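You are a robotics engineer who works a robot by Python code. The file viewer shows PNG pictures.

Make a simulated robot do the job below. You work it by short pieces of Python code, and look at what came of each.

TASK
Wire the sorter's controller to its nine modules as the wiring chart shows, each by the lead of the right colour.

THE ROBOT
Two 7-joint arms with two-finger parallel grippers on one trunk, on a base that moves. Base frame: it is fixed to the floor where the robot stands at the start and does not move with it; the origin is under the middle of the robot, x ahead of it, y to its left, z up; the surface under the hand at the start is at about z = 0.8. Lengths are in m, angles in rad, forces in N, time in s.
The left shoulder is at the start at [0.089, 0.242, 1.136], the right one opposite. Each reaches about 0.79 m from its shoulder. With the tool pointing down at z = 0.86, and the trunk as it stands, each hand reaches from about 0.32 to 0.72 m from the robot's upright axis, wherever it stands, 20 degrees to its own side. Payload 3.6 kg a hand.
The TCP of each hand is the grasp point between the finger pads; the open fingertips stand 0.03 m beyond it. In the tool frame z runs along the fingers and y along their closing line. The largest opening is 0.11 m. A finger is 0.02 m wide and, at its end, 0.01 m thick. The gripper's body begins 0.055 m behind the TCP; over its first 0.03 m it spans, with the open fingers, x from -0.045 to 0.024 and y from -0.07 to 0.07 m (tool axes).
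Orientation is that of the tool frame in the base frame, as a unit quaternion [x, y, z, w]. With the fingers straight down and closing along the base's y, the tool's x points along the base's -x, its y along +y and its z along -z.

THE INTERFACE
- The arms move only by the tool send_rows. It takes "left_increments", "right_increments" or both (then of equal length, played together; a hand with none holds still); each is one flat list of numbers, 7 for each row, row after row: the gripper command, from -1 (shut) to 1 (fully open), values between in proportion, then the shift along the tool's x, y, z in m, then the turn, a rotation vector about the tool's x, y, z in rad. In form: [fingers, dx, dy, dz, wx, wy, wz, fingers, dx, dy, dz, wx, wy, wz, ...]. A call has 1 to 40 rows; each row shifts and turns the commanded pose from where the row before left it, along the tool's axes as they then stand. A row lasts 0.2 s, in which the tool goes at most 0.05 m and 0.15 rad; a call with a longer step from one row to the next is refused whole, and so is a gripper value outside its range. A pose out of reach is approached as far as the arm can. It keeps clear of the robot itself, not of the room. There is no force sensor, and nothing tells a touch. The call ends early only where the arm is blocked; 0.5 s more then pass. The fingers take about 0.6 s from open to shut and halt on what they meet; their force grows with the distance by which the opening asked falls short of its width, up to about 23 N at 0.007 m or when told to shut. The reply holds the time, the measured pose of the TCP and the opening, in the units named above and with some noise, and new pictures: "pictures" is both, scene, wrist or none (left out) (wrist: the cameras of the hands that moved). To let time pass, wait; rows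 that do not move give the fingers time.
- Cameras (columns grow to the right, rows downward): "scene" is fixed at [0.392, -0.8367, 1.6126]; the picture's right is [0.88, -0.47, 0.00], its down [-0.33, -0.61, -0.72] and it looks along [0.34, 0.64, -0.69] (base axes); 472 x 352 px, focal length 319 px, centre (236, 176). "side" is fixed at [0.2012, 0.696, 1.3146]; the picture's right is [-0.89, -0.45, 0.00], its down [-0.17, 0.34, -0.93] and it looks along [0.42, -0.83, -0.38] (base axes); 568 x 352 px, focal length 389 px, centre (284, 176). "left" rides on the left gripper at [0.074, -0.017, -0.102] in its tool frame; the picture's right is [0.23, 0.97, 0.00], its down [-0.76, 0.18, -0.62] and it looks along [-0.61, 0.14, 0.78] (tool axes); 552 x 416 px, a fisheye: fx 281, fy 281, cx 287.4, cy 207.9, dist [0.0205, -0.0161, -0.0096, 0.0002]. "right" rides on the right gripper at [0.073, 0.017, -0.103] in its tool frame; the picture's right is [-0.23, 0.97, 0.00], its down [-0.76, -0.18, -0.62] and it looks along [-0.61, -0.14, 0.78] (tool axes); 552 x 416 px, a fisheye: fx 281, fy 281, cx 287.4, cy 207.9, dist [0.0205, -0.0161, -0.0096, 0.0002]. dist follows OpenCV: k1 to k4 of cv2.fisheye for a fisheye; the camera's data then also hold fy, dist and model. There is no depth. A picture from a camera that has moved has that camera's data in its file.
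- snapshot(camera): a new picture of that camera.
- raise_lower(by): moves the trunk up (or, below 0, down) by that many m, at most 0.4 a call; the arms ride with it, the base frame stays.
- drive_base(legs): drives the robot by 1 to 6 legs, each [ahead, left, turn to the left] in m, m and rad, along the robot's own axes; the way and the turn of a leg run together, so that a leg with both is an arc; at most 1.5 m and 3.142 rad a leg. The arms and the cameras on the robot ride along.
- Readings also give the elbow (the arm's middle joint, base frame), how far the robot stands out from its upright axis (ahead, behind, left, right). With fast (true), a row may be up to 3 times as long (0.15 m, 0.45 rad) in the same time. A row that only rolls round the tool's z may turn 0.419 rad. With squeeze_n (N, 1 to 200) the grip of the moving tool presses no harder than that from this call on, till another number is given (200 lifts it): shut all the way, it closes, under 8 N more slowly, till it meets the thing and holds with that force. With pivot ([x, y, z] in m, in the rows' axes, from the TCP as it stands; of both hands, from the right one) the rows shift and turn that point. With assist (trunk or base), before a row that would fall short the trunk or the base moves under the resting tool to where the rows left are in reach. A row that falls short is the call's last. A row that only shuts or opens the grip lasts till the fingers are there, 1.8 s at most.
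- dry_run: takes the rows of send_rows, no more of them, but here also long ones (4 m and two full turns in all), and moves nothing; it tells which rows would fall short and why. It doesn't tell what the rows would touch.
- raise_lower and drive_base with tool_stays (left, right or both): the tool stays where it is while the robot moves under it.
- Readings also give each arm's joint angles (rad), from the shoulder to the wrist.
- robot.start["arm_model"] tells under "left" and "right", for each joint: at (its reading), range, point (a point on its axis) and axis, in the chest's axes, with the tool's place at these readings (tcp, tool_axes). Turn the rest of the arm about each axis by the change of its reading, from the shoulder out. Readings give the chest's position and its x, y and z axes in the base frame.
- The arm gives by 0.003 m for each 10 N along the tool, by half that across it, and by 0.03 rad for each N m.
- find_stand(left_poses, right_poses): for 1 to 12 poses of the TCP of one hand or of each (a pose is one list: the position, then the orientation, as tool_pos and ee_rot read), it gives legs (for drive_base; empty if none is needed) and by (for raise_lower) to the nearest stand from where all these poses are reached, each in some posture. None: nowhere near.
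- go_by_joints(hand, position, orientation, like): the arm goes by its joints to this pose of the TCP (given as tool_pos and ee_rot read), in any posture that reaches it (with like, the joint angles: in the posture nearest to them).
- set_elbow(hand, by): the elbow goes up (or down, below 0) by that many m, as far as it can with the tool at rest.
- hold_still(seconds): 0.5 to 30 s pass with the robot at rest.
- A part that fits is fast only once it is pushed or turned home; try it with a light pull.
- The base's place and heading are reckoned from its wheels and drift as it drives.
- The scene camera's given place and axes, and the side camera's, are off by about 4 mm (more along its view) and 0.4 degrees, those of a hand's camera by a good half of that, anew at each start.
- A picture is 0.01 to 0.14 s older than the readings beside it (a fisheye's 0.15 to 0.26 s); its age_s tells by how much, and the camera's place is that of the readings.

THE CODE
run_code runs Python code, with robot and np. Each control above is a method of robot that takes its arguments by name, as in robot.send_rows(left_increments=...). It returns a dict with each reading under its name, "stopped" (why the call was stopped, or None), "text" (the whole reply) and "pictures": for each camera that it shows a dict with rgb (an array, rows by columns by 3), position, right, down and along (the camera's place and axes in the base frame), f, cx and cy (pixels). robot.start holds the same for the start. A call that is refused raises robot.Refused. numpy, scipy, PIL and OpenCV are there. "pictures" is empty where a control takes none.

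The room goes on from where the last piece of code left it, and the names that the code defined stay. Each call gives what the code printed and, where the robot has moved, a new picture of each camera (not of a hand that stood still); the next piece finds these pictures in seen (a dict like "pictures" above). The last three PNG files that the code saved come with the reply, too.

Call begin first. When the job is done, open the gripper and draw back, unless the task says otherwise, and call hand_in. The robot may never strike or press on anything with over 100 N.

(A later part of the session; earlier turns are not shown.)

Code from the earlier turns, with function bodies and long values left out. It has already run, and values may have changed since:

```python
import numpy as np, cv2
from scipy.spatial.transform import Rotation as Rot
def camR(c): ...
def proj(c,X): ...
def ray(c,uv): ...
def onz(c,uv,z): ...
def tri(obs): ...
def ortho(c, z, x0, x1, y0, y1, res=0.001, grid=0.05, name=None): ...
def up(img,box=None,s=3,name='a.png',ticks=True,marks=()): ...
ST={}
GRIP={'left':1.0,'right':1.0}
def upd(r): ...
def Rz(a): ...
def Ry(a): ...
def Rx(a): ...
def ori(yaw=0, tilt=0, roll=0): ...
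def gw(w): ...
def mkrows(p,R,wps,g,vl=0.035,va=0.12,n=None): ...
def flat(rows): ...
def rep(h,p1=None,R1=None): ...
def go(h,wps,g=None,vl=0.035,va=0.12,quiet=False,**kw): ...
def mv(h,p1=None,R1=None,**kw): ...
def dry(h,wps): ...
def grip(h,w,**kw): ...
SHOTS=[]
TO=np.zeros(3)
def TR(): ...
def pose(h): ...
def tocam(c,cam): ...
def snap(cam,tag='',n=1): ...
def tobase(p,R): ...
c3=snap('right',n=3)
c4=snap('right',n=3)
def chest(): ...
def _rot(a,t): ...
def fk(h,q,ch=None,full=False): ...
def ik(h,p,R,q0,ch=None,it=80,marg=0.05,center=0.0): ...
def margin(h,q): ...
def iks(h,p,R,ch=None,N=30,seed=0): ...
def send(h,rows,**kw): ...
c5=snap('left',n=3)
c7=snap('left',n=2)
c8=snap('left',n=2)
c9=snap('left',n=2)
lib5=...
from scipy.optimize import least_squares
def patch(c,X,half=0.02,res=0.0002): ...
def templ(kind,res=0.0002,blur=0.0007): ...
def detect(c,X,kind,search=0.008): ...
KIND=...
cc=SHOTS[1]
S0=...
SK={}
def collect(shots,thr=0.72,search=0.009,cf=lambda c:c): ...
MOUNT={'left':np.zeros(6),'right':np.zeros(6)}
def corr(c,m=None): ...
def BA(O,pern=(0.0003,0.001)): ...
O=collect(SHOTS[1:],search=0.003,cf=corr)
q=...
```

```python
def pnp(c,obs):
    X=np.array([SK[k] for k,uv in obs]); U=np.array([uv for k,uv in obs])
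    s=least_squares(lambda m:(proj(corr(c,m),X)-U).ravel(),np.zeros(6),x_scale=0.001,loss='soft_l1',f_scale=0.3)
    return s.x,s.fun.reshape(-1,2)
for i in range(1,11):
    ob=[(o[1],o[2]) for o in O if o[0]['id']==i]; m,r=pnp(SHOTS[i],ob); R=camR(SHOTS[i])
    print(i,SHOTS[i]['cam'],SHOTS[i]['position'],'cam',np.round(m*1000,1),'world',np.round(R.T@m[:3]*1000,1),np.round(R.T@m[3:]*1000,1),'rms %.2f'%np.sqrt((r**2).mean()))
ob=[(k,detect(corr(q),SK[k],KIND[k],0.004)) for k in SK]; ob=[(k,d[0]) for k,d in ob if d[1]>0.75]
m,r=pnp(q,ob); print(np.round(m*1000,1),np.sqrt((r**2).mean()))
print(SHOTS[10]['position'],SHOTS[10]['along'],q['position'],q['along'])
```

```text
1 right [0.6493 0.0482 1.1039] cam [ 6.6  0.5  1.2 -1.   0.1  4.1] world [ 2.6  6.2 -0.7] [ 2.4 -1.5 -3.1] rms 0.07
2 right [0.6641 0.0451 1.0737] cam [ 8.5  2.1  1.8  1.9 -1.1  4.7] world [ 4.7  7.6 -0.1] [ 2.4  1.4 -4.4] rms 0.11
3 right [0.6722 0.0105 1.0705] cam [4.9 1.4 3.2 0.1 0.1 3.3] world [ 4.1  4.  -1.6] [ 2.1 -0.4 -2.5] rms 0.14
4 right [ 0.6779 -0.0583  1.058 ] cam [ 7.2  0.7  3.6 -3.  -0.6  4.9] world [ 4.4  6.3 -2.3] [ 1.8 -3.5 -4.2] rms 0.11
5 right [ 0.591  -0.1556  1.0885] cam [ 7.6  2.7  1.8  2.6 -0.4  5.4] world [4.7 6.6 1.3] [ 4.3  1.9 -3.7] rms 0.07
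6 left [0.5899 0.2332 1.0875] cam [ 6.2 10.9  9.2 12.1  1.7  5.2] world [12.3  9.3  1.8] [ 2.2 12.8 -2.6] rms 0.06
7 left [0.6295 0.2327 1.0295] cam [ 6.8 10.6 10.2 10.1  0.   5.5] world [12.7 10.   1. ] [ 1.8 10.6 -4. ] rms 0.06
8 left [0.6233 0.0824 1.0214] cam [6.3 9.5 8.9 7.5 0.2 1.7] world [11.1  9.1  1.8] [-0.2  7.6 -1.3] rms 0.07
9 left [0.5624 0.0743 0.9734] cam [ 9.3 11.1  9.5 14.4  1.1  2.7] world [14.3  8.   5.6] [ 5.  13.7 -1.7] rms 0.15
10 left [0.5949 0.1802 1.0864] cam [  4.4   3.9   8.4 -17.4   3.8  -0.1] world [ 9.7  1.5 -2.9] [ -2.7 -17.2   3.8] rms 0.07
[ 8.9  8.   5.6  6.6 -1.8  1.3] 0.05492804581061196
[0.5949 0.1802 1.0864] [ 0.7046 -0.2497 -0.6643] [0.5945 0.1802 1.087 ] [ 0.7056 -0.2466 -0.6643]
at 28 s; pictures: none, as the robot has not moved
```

```python
def look(h,wait=0.5,n=1):
    upd(robot.hold_still(seconds=wait)); return snap(h,n=n)
CAL=[q]
for p,R in [([0.66,0.12,0.97],ori(-50,15)),([0.70,0.12,0.93],ori(-20,25)),([0.72,0.12,0.93],ori(10,10)),([0.70,0.12,0.95],ori(45,10)),([0.70,0.16,0.95],ori(70,10)),([0.72,0.26,0.92],ori(0,30)),([0.66,0.1,1.02],ori(0,0)),([0.70,0.0,0.94],ori(0,30))]:
    t=dry('left',[(p,R)])
    if 'every row' not in t: print(t); continue
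    mv('left',p,R); CAL.append(look('left'))
mv('left',[0.55,0.33,1.05],ori(0,10))
for p,R in [([0.68,-0.1,0.97],ori(0,10)),([0.70,-0.12,0.93],ori(20,25)),([0.70,-0.05,0.93],ori(-20,20)),([0.68,-0.05,0.96],ori(-50,10)),([0.68,-0.12,0.96],ori(-70,10)),([0.72,-0.17,0.92],ori(0,30)),([0.70,0.05,0.94],ori(0,30)),([0.66,-0.05,0.96],ori(40,30))]:
    t=dry('right',[(p,R)])
    if 'every row' not in t: print(t); continue
    mv('right',p,R); CAL.append(look('right'))
MOUNT['left']=np.zeros(6); MOUNT['right']=np.zeros(6)
O=collect(CAL,search=0.012); BA(O)
O=collect(CAL,search=0.003,cf=corr); BA(O)
for k in SK: print(k,SK[k],sum(o[1]==k for o in O))
```

```text
left p=[0.6591 0.1217 0.9697] w=0.1100 q=[ 1.95  0.5  -1.77  1.64  2.06 -1.43  0.67] err mm=[-0.9  1.7 -0.3] deg=[ 0.4   0.04 -0.3 ]
left p=[0.7006 0.1193 0.9293] w=0.1100 q=[ 1.93  0.45 -1.89  1.64  1.67 -1.21  1.29] err mm=[ 0.6 -0.7 -0.7] deg=[ 0.   -0.12  0.24]
left p=[0.7216 0.1178 0.9303] w=0.1100 q=[ 1.95  0.23 -1.94  1.25  2.12 -1.49  1.6 ] err mm=[ 1.6 -2.2  0.3] deg=[-0.18 -0.04  0.03]
left p=[0.6987 0.1209 0.9511] w=0.1100 q=[ 2.07  0.18 -2.08  1.29  2.28 -1.52  2.24] err mm=[-1.3  0.9  1.1] deg=[-0.11 -0.02 -0.13]
left p=[0.7002 0.1605 0.9507] w=0.1100 q=[ 2.12  0.21 -2.18  1.27  2.38 -1.53  2.59] err mm=[0.2 0.5 0.7] deg=[-0.04 -0.12  0.41]
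left p=[0.721  0.2596 0.9205] w=0.1100 q=[ 2.05  0.69 -2.13  1.72  1.5  -1.08  1.51] err mm=[ 1.  -0.4  0.5] deg=[ 0.19  0.19 -0.09]
left p=[0.6569 0.102  1.0201] w=0.1100 q=[ 2.19  0.24 -1.99  1.37  2.54 -1.64  1.49] err mm=[-3.1  2.   0.1] deg=[ 0.11  0.02 -0.3 ]
left p=[ 0.7025 -0.001   0.9389] w=0.1100 q=[ 2.1  -0.06 -2.14  1.38  1.79 -1.16  1.84] err mm=[ 2.5 -1.  -1.1] deg=[-0.21  0.02  0.15]
left p=[0.5485 0.329  1.0527] w=0.1100 q=[ 2.52  1.1  -2.11  2.14  2.31 -1.71  1.48] err mm=[-1.5 -1.   2.7] deg=[-0.09 -0.09 -0.13]
right p=[ 0.6777 -0.1004  0.9714] w=0.1101 q=[ 2.12  0.46 -2.03  1.57 -1.8   1.43 -2.52] err mm=[-2.3 -0.4  1.4] deg=[-0.39  0.22  0.08]
right p=[ 0.6989 -0.1213  0.9302] w=0.1101 q=[ 2.02  0.62 -2.05  1.71 -2.02  1.06 -2.6 ] err mm=[-1.1 -1.3  0.2] deg=[-0.42 -0.23  0.04]
right p=[ 0.7023 -0.0508  0.9289] w=0.1101 q=[ 2.    0.27 -2.02  1.48 -2.06  1.42 -1.96] err mm=[ 2.3 -0.8 -1.1] deg=[ 0.59  0.34 -0.4 ]
right p=[ 0.6777 -0.0486  0.9608] w=0.1101 q=[ 2.03  0.24 -1.96  1.39 -1.91  1.66 -1.69] err mm=[-2.3  1.4  0.8] deg=[-0.2  -0.04 -0.12]
right p=[ 0.6822 -0.1212  0.9593] w=0.1101 q=[ 2.04  0.4  -1.99  1.43 -1.92  1.69 -1.47] err mm=[ 2.2 -1.2 -0.7] deg=[ 0.54 -0.03  0.05]
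right p=[ 0.7175 -0.1702  0.9191] w=0.1101 q=[ 2.03  0.65 -2.13  1.71 -2.22  1.08 -2.19] err mm=[-2.5 -0.2 -0.9] deg=[0.08 0.31 0.25]
right p=[0.7    0.0487 0.9388] w=0.1101 q=[ 2.    0.08 -2.01  1.46 -2.2   1.3  -1.99] err mm=[-0.  -1.3 -1.2] deg=[-0.11 -0.11 -0.19]
right p=[ 0.6596 -0.0501  0.9606] w=0.1101 q=[ 2.08  0.59 -2.02  1.86 -1.96  0.92 -2.73] err mm=[-0.4 -0.1  0.6] deg=[ 0.09 -0.09  0.19]
15 left 11 rms px 0.06 [ 0.1 -0.  -0.   0.   0.2  0.1]
16 left 14 rms px 0.11 [-0.1  0.9  0.4 -1.3 -0.8  0.2]
17 left 9 rms px 0.15 [ 0.  -0.   0.1  0.2  1.4 -1. ]
18 left 12 rms px 0.10 [ 0.   0.5  0.  -0.6 -0.5  0.6]
19 left 9 rms px 0.14 [-0.2 -0.3 -0.2  1.1 -0.1 -0.6]
21 left 10 rms px 0.11 [ 0.3 -0.4  0.   1.1  0.3  0.8]
22 left 12 rms px 0.14 [ 0.1  0.2 -0.1 -1.2  0.2  0.2]
23 left 6 rms px 0.10 [-0.2 -0.2 -0.   0.5 -0.3 -0.4]
24 right 12 rms px 0.09 [ 0.2  0.1 -0.1 -0.3  0.   0.3]
25 right 11 rms px 0.16 [ 0.5 -0.5  0.2  0.6  0.3  1.1]
26 right 12 rms px 0.12 [-0.   0.1 -0.3 -0.6  0.5 -0.7]
27 right 10 rms px 0.11 [-0.2 -0.   0.1 -0.3 -0.7 -0.1]
28 right 3 rms px 0.13 [-0.4 -0.2 -0.   0.4 -0.7 -0.3]
29 right 10 rms px 0.09 [-0.1  0.2  0.6 -0.3 -0.8  0.1]
30 right 15 rms px 0.10 [ 0.  -0.4 -0.1  0.9  0.9  0.1]
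31 right 14 rms px 0.08 [ 0.1  1.  -0.2 -0.4  0.3 -0.3]
{'left': array([-0.1,  5.2,  5.8,  2.1,  2. ,  0.9]), 'right': array([ 0.4, -0.5,  1.7, -3.9,  1.2,  2.8])}
15 left 11 rms px 0.06 [ 0.1 -0.1 -0.1  0.4  0.6 -0.4]
16 left 14 rms px 0.06 [ 0.   0.6  0.1 -1.1 -0.3  0.5]
17 left 11 rms px 0.08 [ 0.2 -0.1  0.3  0.   0.6 -0.1]
18 left 12 rms px 0.08 [-0.1  0.2 -0.1 -0.1 -0.4 -0.1]
19 left 11 rms px 0.10 [-0.2 -0.2 -0.   1.2  0.1 -0.6]
20 left 5 rms px 0.10 [ 0.1  0.2 -0.1 -0.7  0.1 -0.1]
21 left 11 rms px 0.10 [-0.  -0.4 -0.1  1.  -0.4  1.8]
22 left 12 rms px 0.11 [ 0.1  0.2 -0.1 -0.9  0.6 -0.1]
23 left 15 rms px 0.08 [-0.4 -0.1  0.6  0.4 -1.1 -0.1]
24 right 12 rms px 0.10 [ 0.3  0.1 -0.  -0.3  0.   0.6]
25 right 11 rms px 0.16 [ 0.5 -0.6  0.1  0.7  0.5  1.2]
26 right 12 rms px 0.12 [-0.   0.1 -0.3 -0.5  0.3 -0.7]
27 right 10 rms px 0.10 [-0.1  0.1  0.2 -0.6 -0.9  0.1]
28 right 3 rms px 0.17 [-0.5 -0.1 -0.   0.2 -0.7 -0.4]
29 right 10 rms px 0.06 [-0.2  0.   0.2 -0.1 -0.8 -0.2]
30 right 15 rms px 0.10 [ 0.  -0.3 -0.   1.2  0.6 -0. ]
31 right 15 rms px 0.11 [ 0.1  1.  -0.2 -0.3  0.6 -0.1]
{'left': array([ 0.3,  4.7,  7.2,  2.3, -0.4,  2.6]), 'right': array([ 0.6, -1.4,  2.4, -3.3, -0.2,  3.4])}
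1 [0.7348 0.1038 0.8384] 14
2 [0.7345 0.0679 0.8384] 13
3 [0.7342 0.0319 0.8384] 15
4 [ 0.734  -0.0041  0.8384] 10
PWR [ 0.7336 -0.0441  0.8384] 11
A [0.7847 0.0935 0.8385] 15
B [0.7844 0.0535 0.8385] 13
C [0.7841 0.0135 0.8385] 13
D [ 0.7839 -0.0265  0.8385] 13
range [0.7695 0.3085 0.8383] 7
colour [0.7686 0.2084 0.8383] 10
light [ 0.7661 -0.1214  0.8383] 12
buzzer [ 0.7653 -0.2214  0.8383] 6
battery [0.8869 0.0266 0.8385] 5
base [0.8695 0.3077 0.8383] 10
gripper [0.8686 0.2077 0.8383] 8
arm [ 0.8664 -0.1223  0.8383] 8
belt [ 0.8656 -0.2224  0.8383] 7
at 64 s; pictures: scene, right, left, side
```

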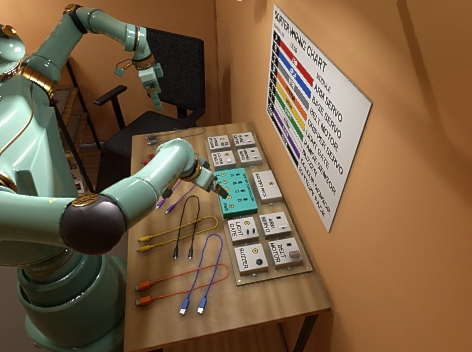

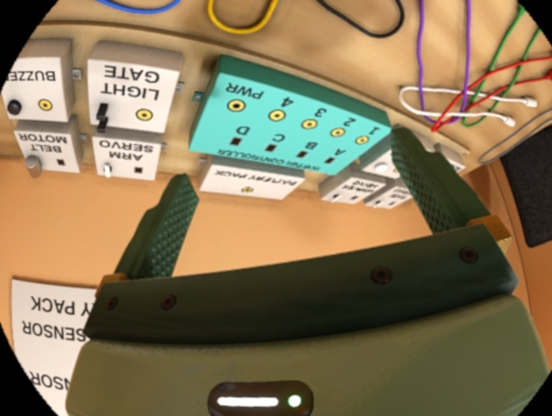

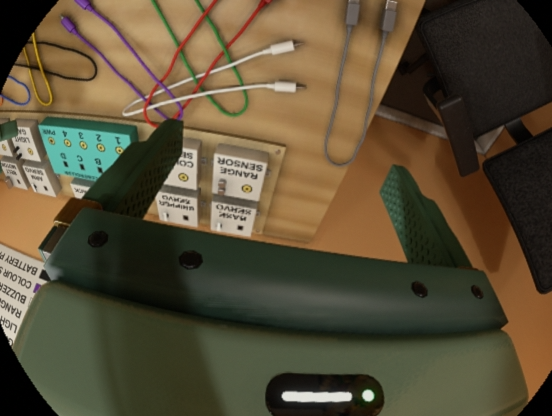

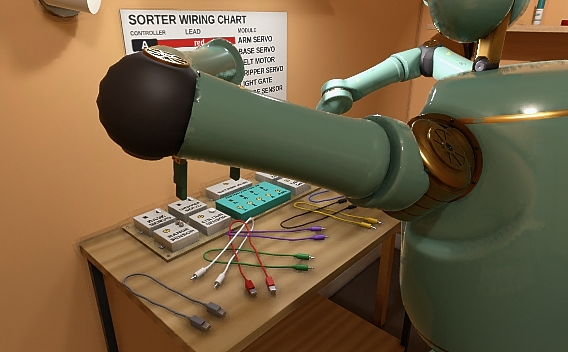

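```python
T2C={}
for h in('left','right'):
    cs=[c for c in SHOTS[1:] if c['cam']==h and c['id'] not in(12,13,14)]
    t=np.array([c['tR'].T@(c['position']-c['tp']) for c in cs]); Rm=Rot.from_matrix([camR(c)@c['tR'] for c in cs]).mean().as_matrix()
    print(h,t.mean(0),t.std(0),len(cs)); print(Rm)
    T2C[h]=(t.mean(0),Rm)
# symmetric nominal mount is assumed for neither; keep the means
lib6=r'''
def toolfromcam(c):
    t,Rm=T2C[c['cam']]; R=camR(c).T@Rm; return c['position']-R@t,R
def tcam(h):
    # corrected camera in the tool frame
    t,Rm=T2C[h]; c=dict(cam=h,position=t,right=Rm[0],down=Rm[1],along=Rm[2],f=281.,fy=281.,cx=287.4,cy=207.9,dist=np.array([0.0205,-0.0161,-0.0096,0.0002]),model='fisheye')
    return corr(c)
CMD={}
def rpose(h):
    return TR().T@(np.array(ST[h+'_tool_pos'],float)-TO), TR().T@Rot.from_quat(ST[h+'_ee_rot']).as_matrix()
def pose(h):
    if CMD.get(h) is not None:
        p,R=rpose(h)
        if np.linalg.norm(p-CMD[h][0])<0.006 and np.linalg.norm(Rot.from_matrix(R@CMD[h][1].T).as_rotvec())<0.03: return CMD[h][0].copy(),CMD[h][1].copy()
    return rpose(h)
def look(h,wait=0.5,n=1,sync=True):
    if wait: upd(robot.hold_still(seconds=wait))
    c=snap(h,n=n)
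    if h in('left','right'):
        c['rp'],c['rR']=rpose(h); c['tp'],c['tR']=toolfromcam(c)
        if sync: CMD[h]=(c['tp'].copy(),c['tR'].copy())
        d=corr(c); return d
    return c
def rep(h,p1=None,R1=None):
    p,R=rpose(h); s='%s p=%s w=%.4f q=%s'%(h,np.round(p,4),ST[h+'_width'],np.round(ST[h+'_joint angles'],2))
    if p1 is not None: s+=' err mm=%s deg=%s'%(np.round((p-p1)*1000,1),np.round(np.degrees(Rot.from_matrix(R@R1.T).as_rotvec()),1))
    print(s)
class Bad(Exception): pass
def go(h,wps,g=None,vl=0.035,va=0.12,quiet=False,soft=False,**kw):
    if g is not None: GRIP[h]=g
    p,R=pose(h); r=send(h,mkrows(p,R,wps,GRIP[h],vl,va),**kw)
    CMD[h]=None if r.get('bad') else (np.array(wps[-1][0],float),wps[-1][1])
    if not quiet or r.get('bad'): rep(h,np.array(wps[-1][0]),wps[-1][1])
    if r.get('bad') and not soft: raise Bad('move fell short')
    return r
'''
open('lib6.py','w').write(lib6); exec(lib6)
for h,nm in(('left','a.png'),('right','b.png')):
    tc=tcam(h); print(h,tc['position'])
    im=[c for c in CAL if c['cam']==h][-1]
    pts=[[x,y,z] for x in(-.01,.01) for y in(-.055,.055,-.065,.065) for z in(0.03,)]
    up(im,(40,100,540,350),2.8,nm,marks=proj(tc,np.array(pts)))
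```

```text
left [ 0.0737 -0.0174 -0.1029] [0.001  0.0006 0.0005] 15
[[ 0.2268  0.9739 -0.0005]
 [-0.7617  0.1771 -0.6232]
 [-0.6069  0.1417  0.7821]]
right [ 0.0726  0.0166 -0.1031] [0.0008 0.0007 0.0009] 13
[[-0.2271  0.9739 -0.0005]
 [-0.7621 -0.178  -0.6225]
 [-0.6063 -0.141   0.7826]]
left [ 0.0659 -0.0153 -0.1002]
right [ 0.0721  0.0171 -0.1004]
at 64 s; pictures: a.png, b.png
```

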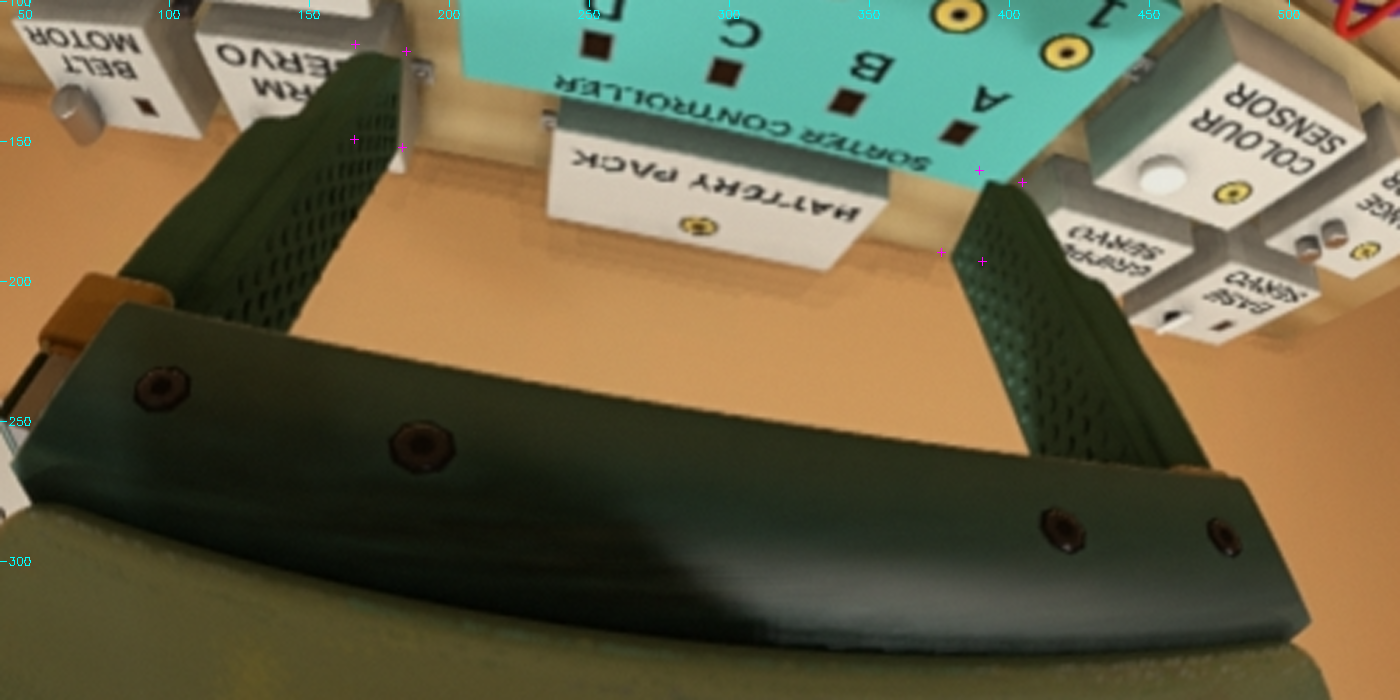

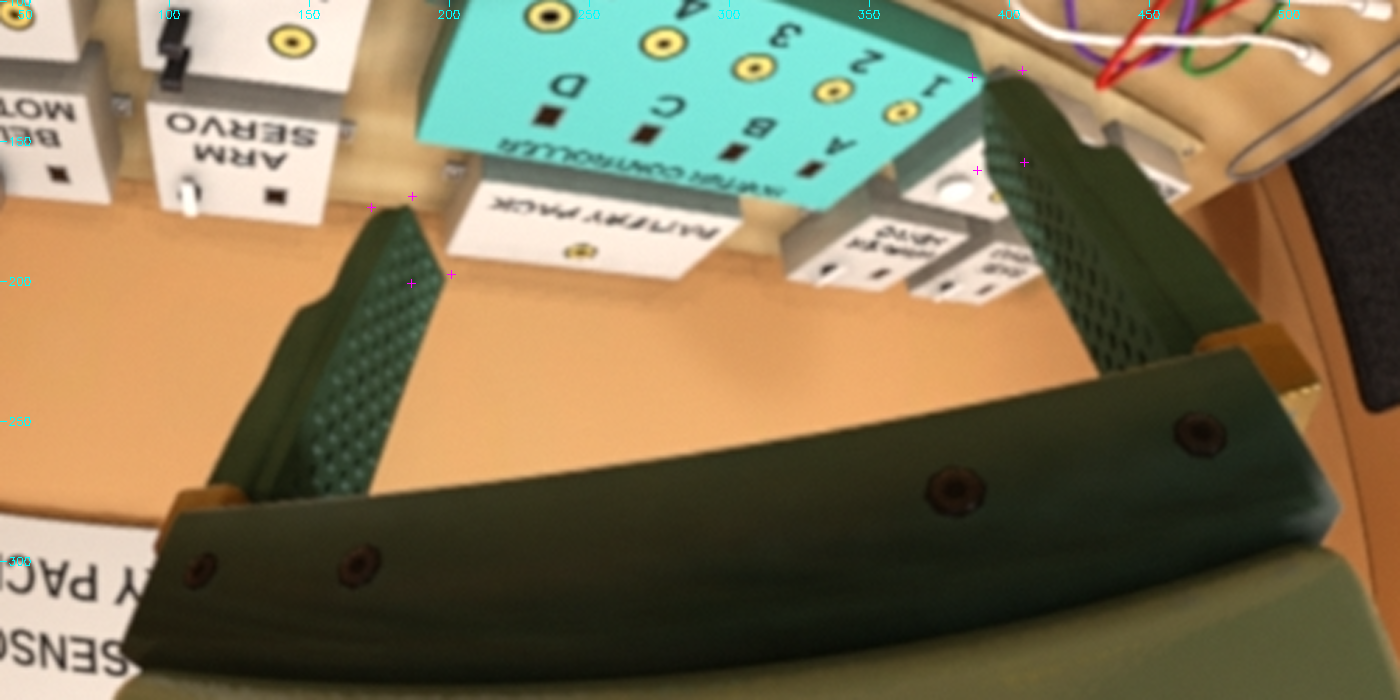

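```python
mv('right',[0.56,-0.2,1.02],ori(0,10))
wp=[([0.47,0.41,0.95],ori(15,-20)),([0.455,0.405,0.87],ori(15,-25))]
print(dry('left',wp))
go('left',wp); g1=look('left',n=3)
up(g1,(150,40,450,260),4.5,'a.png')
ortho(g1,0.81,0.44,0.54,0.36,0.46,0.0001,grid=0.01,name='b.png')
```

```text
right p=[ 0.5604 -0.2     1.02  ] w=0.1101 q=[ 2.44  0.91 -2.14  2.12 -1.84  1.52 -2.49] err mm=[ 0.4  0.  -0. ] deg=[-0.1  0.3  0.2]
every row is in reach
left p=[0.457  0.404  0.8678] w=0.1100 q=[ 2.03  1.28 -2.2   1.97  2.4  -1.78  1.42] err mm=[ 2.  -1.  -2.2] deg=[0.  0.3 0.3]
at 69 s; pictures: scene, right, left, side, a.png, b.png
```

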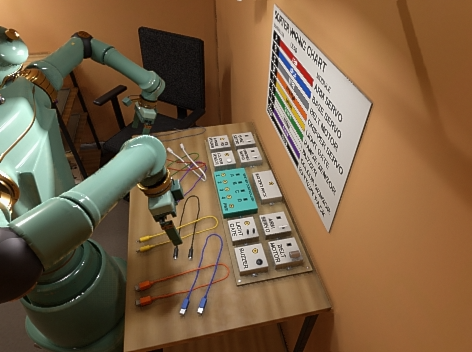

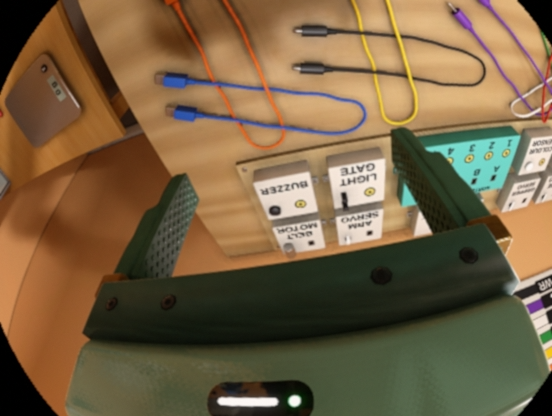

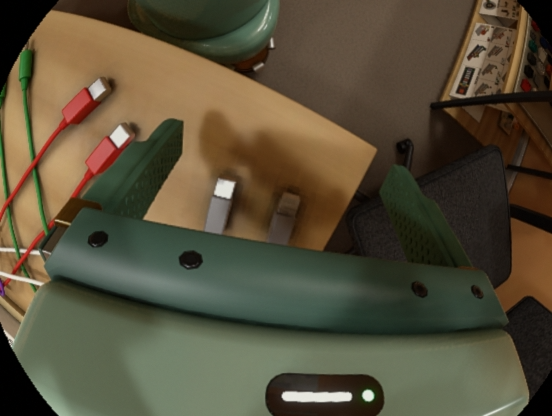

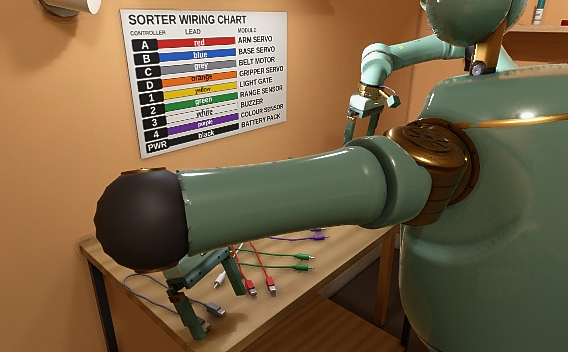

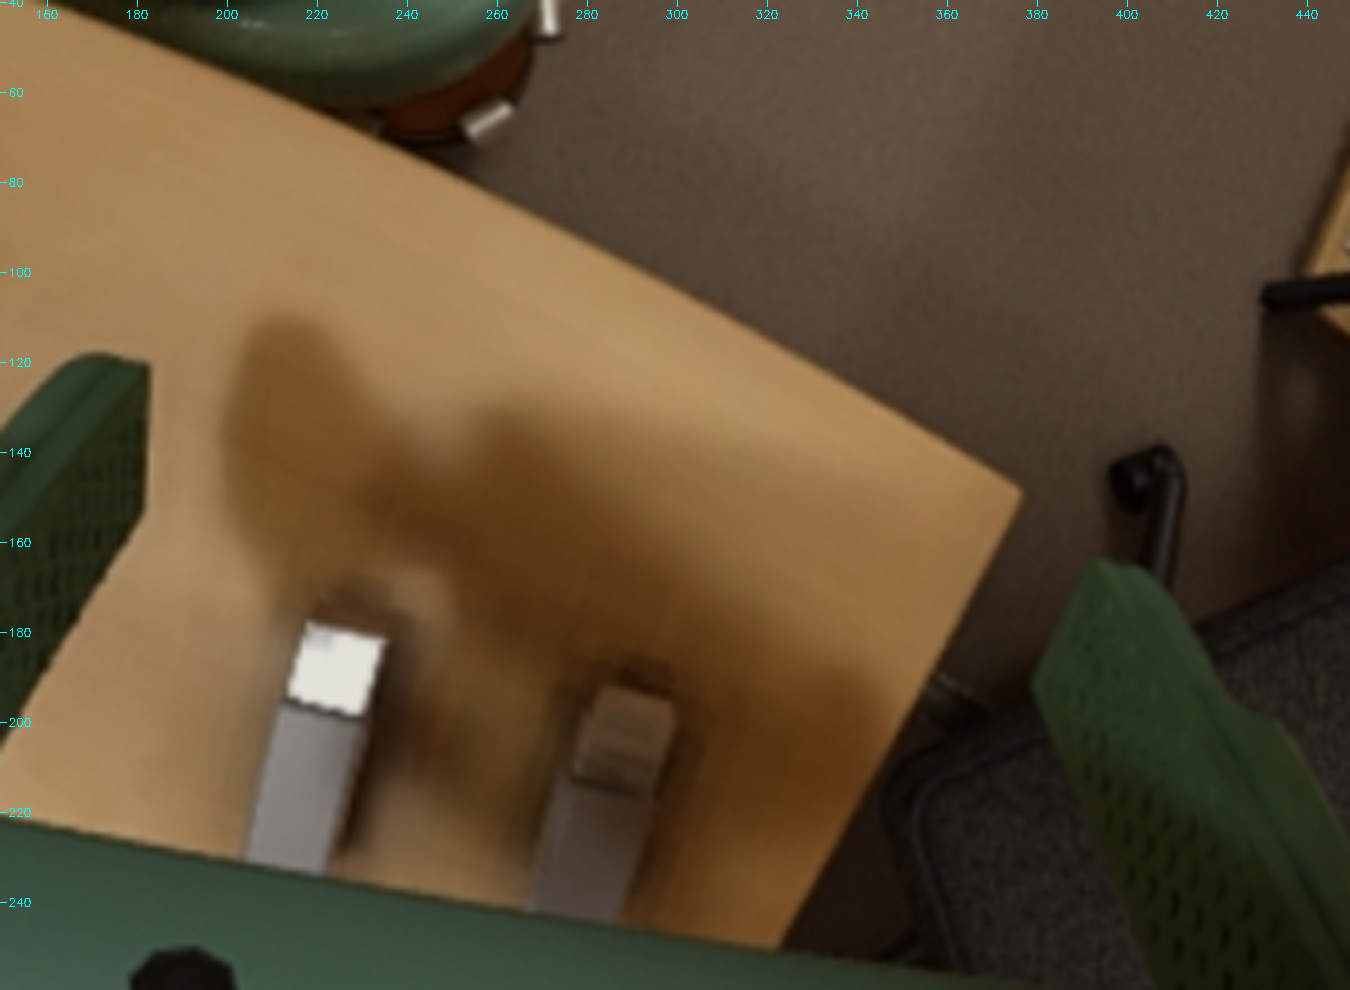

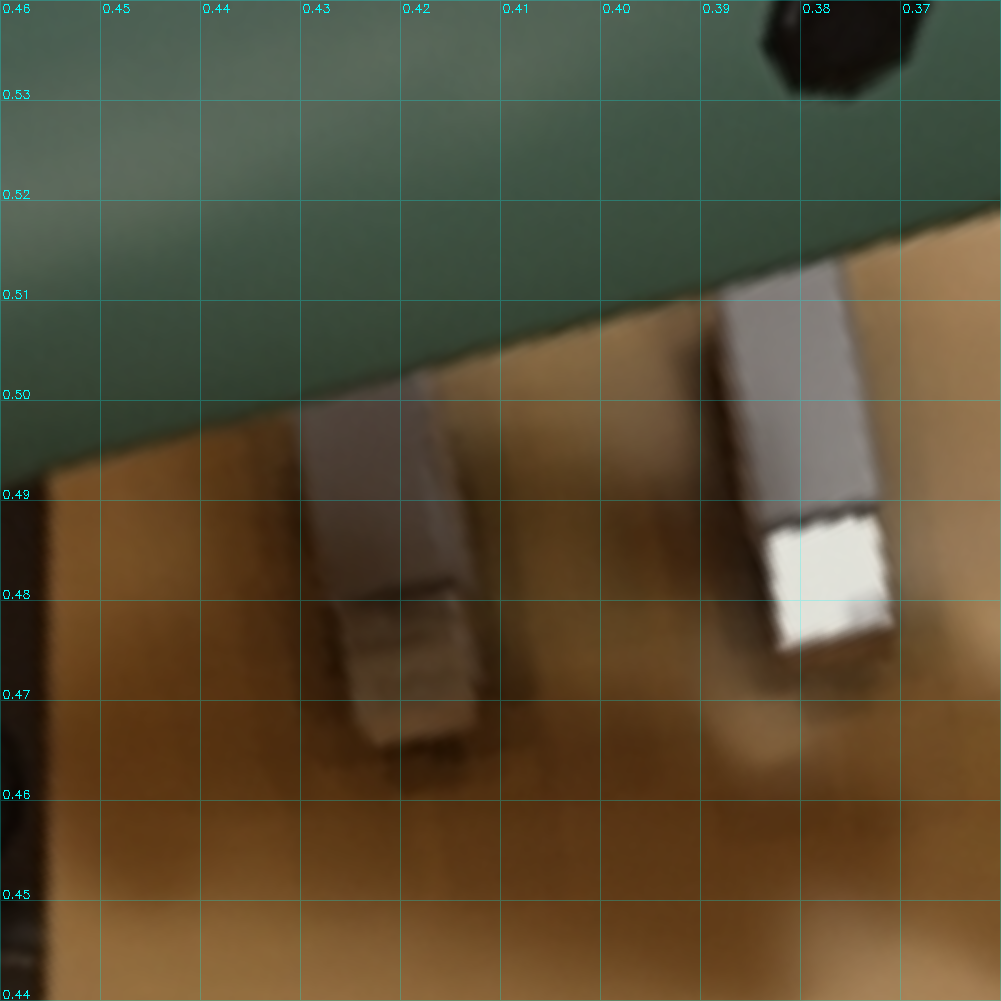

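```python
mv('left',[0.50,0.40,0.875],ori(15,-15)); g2=look('left',n=3)
up(g2,(40,20,400,220),3.8,'a.png')
mv('left',[0.50,0.40,0.89],ori(15,0))
mv('left',[0.49,0.385,0.875],ori(-70,20)); g3=look('left',n=3)
up(g3,(150,40,450,240),4.5,'b.png')
mv('left',[0.52,0.30,0.89],ori(-30,0)); g4=look('left',n=3)
up(g4,(100,0,500,240),3.5,'c.png')
```

```text
left p=[0.4994 0.401  0.8758] w=0.1100 q=[ 2.04  1.24 -2.13  1.96  2.26 -1.69  1.43] err mm=[-0.6  1.   0.8] deg=[ 0.   0.3 -0. ]
left p=[0.5023 0.4004 0.8901] w=0.1100 q=[ 2.07  1.36 -2.09  2.17  1.98 -1.62  1.54] err mm=[2.3 0.4 0.1] deg=[ 0.1  0.1 -0.1]
left p=[0.4911 0.3838 0.8744] w=0.1100 q=[ 1.91  1.55 -2.02  2.18  1.94 -1.22 -0.3 ] err mm=[ 1.1 -1.2 -0.6] deg=[0.2 0.1 0.1]
left p=[0.5201 0.2998 0.8893] w=0.1100 q=[ 2.05  1.02 -2.1   2.18  1.96 -1.49  1.04] err mm=[ 0.1 -0.2 -0.7] deg=[ 0.3 -0.2 -0.2]
at 77 s; pictures: scene, left, side, a.png, b.png, c.png
```

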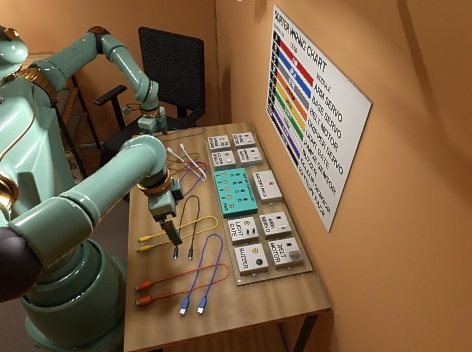

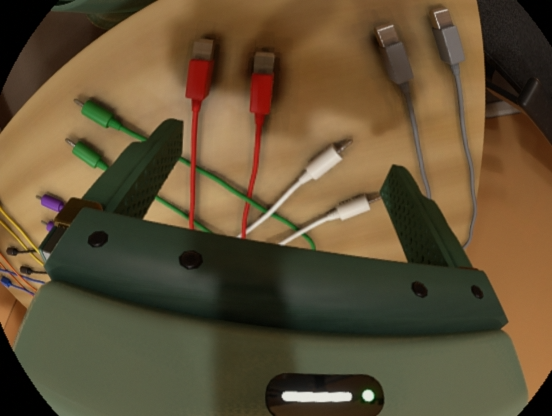

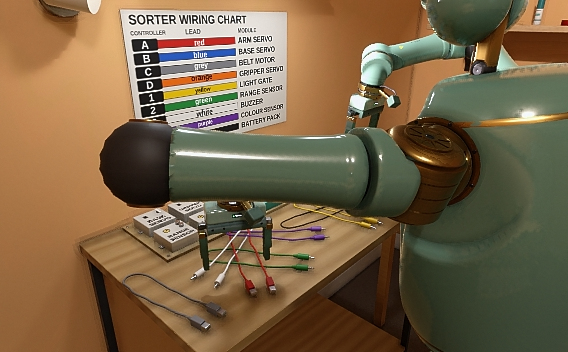

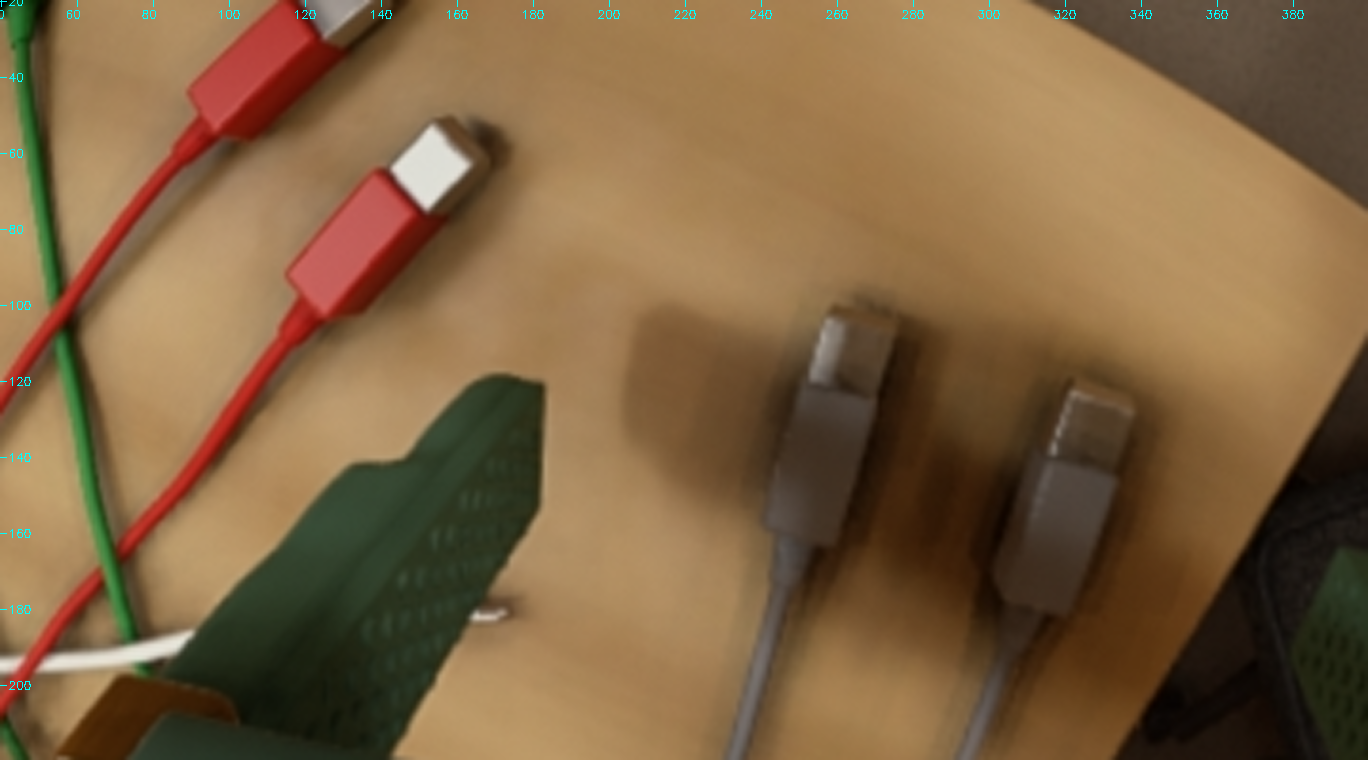

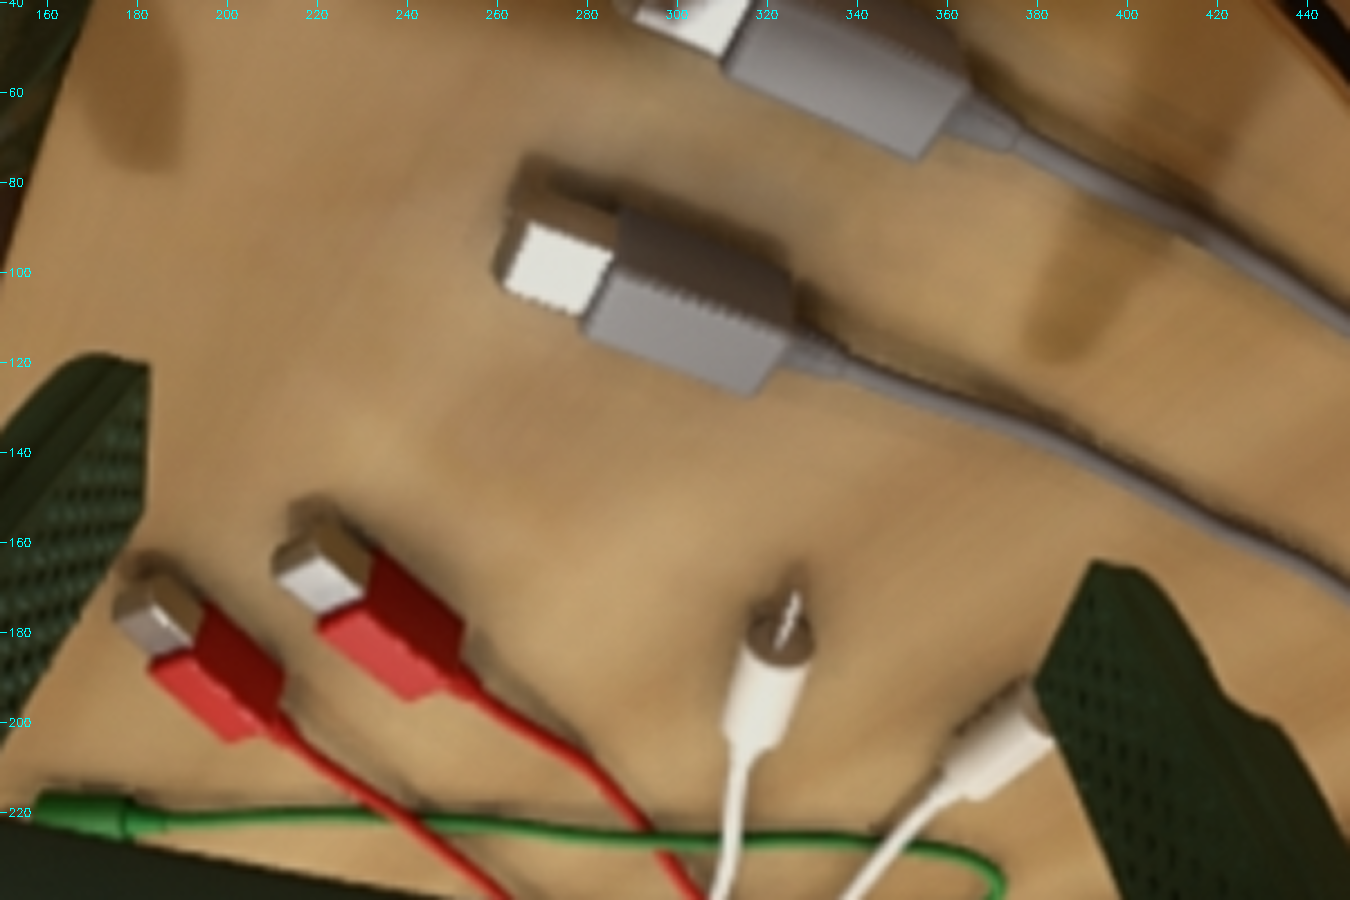

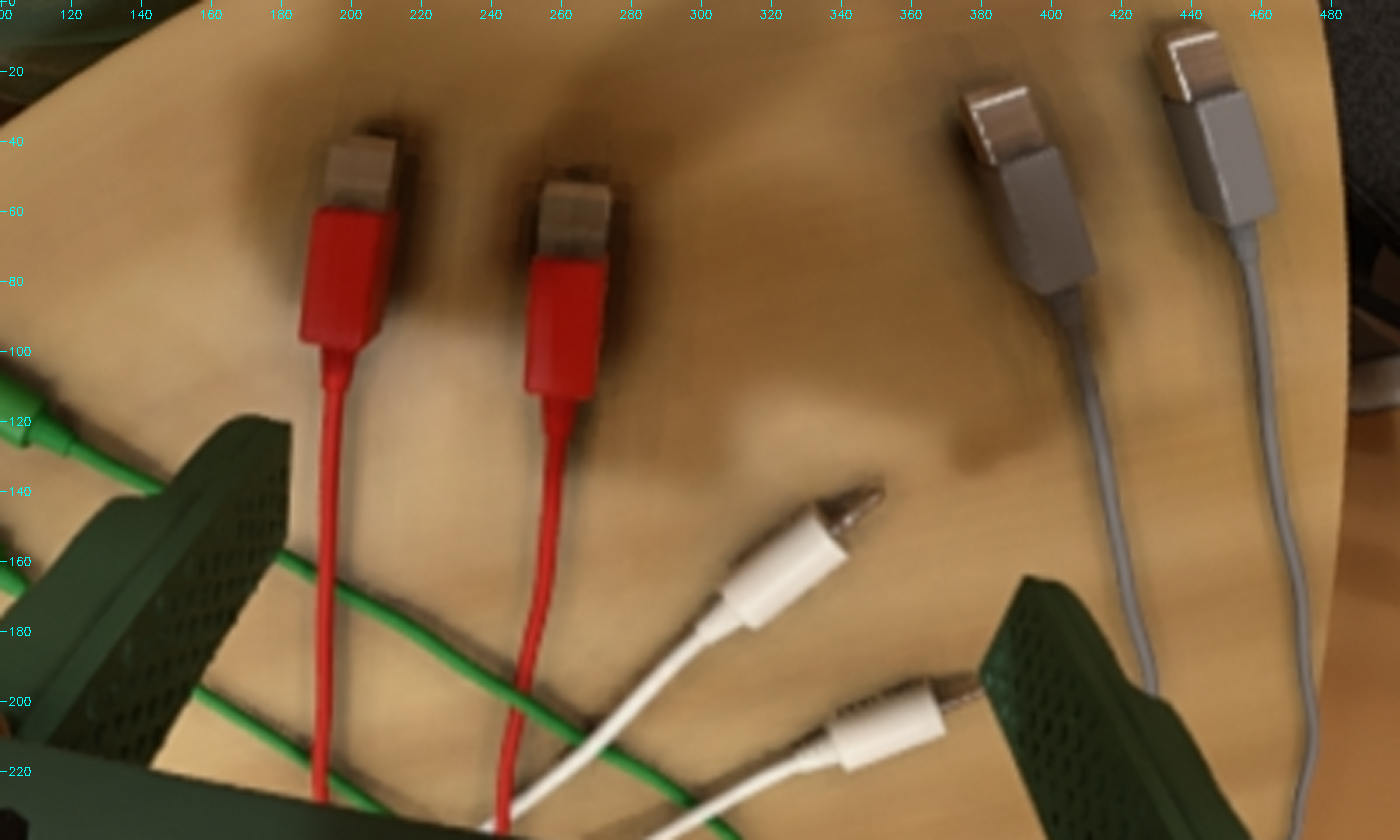

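```python
def px(xy,box,s): return (box[0]+xy[0]/s-.5,box[1]+xy[1]/s-.5)
A=lambda x,y:px((x,y),(40,20),3.8); B=lambda x,y:px((x,y),(150,40),4.5); C=lambda x,y:px((x,y),(100,0),3.5)
for nm,a,b,c_ in [('f-',(808,387),(583,328),(1010,163)),('f+',(875,400),(623,272),(1055,147)),('b+',(835,545),(795,330),(1097,270)),('b-',(765,525),(752,396),(1050,293))]:
    print(nm,tri([(g2,A(*a)),(g3,B(*b)),(g4,C(*c_))]))
D=lambda x,y:px((x,y),(150,40),4.5)
print('shell',tri([(g1,D(385,640)),(g3,B(533,222))]),tri([(g1,D(308,621)),(g3,B(502,287))]),tri([(g1,D(362,716)),(g3,B(613,252))]),tri([(g1,D(286,698)),(g3,B(578,316))]))
print('corner',tri([(g1,(376,148)),(corr(SHOTS[0]) if 0 else g2,(421,78))]))
print('white tip',tri([(g3,B(797,592)),(g4,C(884,492)),(g2,A(510,613))]))
up(g3,(245,60,345,140),13,'a.png'); up(g2,(230,90,350,200),11,'b.png')
print(g3['position'])
```

```text
f- (array([0.4858, 0.3748, 0.8191]), [array([1.1, 0.9]), array([-1. ,  0.1]), array([-0.8,  0.4])])
f+ (array([0.4843, 0.3847, 0.8181]), [array([-0.6,  2.3]), array([-2.7, -1. ]), array([0.2, 0.1])])
b+ (array([0.5084, 0.3894, 0.8168]), [array([-0.5,  1.3]), array([-0.9, -0.4]), array([ 0. , -0.6])])
b- (array([0.51  , 0.3781, 0.819 ]), [array([0.3, 2. ]), array([-0.8,  0.2]), array([-0.9, -1. ])])
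shell (array([0.4744, 0.3819, 0.813 ]), [array([ 0.1, -0.4]), array([0.4, 0.2])]) (array([0.4763, 0.3711, 0.8137]), [array([ 0.3, -0.8]), array([0.7, 0.4])]) (array([0.4854, 0.3835, 0.8128]), [array([ 0.2, -0.7]), array([0.7, 0.4])]) (array([0.4871, 0.3727, 0.8139]), [array([ 0.4, -1.2]), array([1.1, 0.7])])
corner (array([0.4237, 0.4318, 0.8673]), [array([0.2, 0.2]), array([-0.1, -0.2])])
white tip (array([0.5473, 0.3412, 0.8092]), [array([-0.4, -0.2]), array([-0. , -0.8]), array([-0.5,  1.1])])
[0.444  0.4687 0.9466]
at 77 s; pictures: a.png, b.png
```

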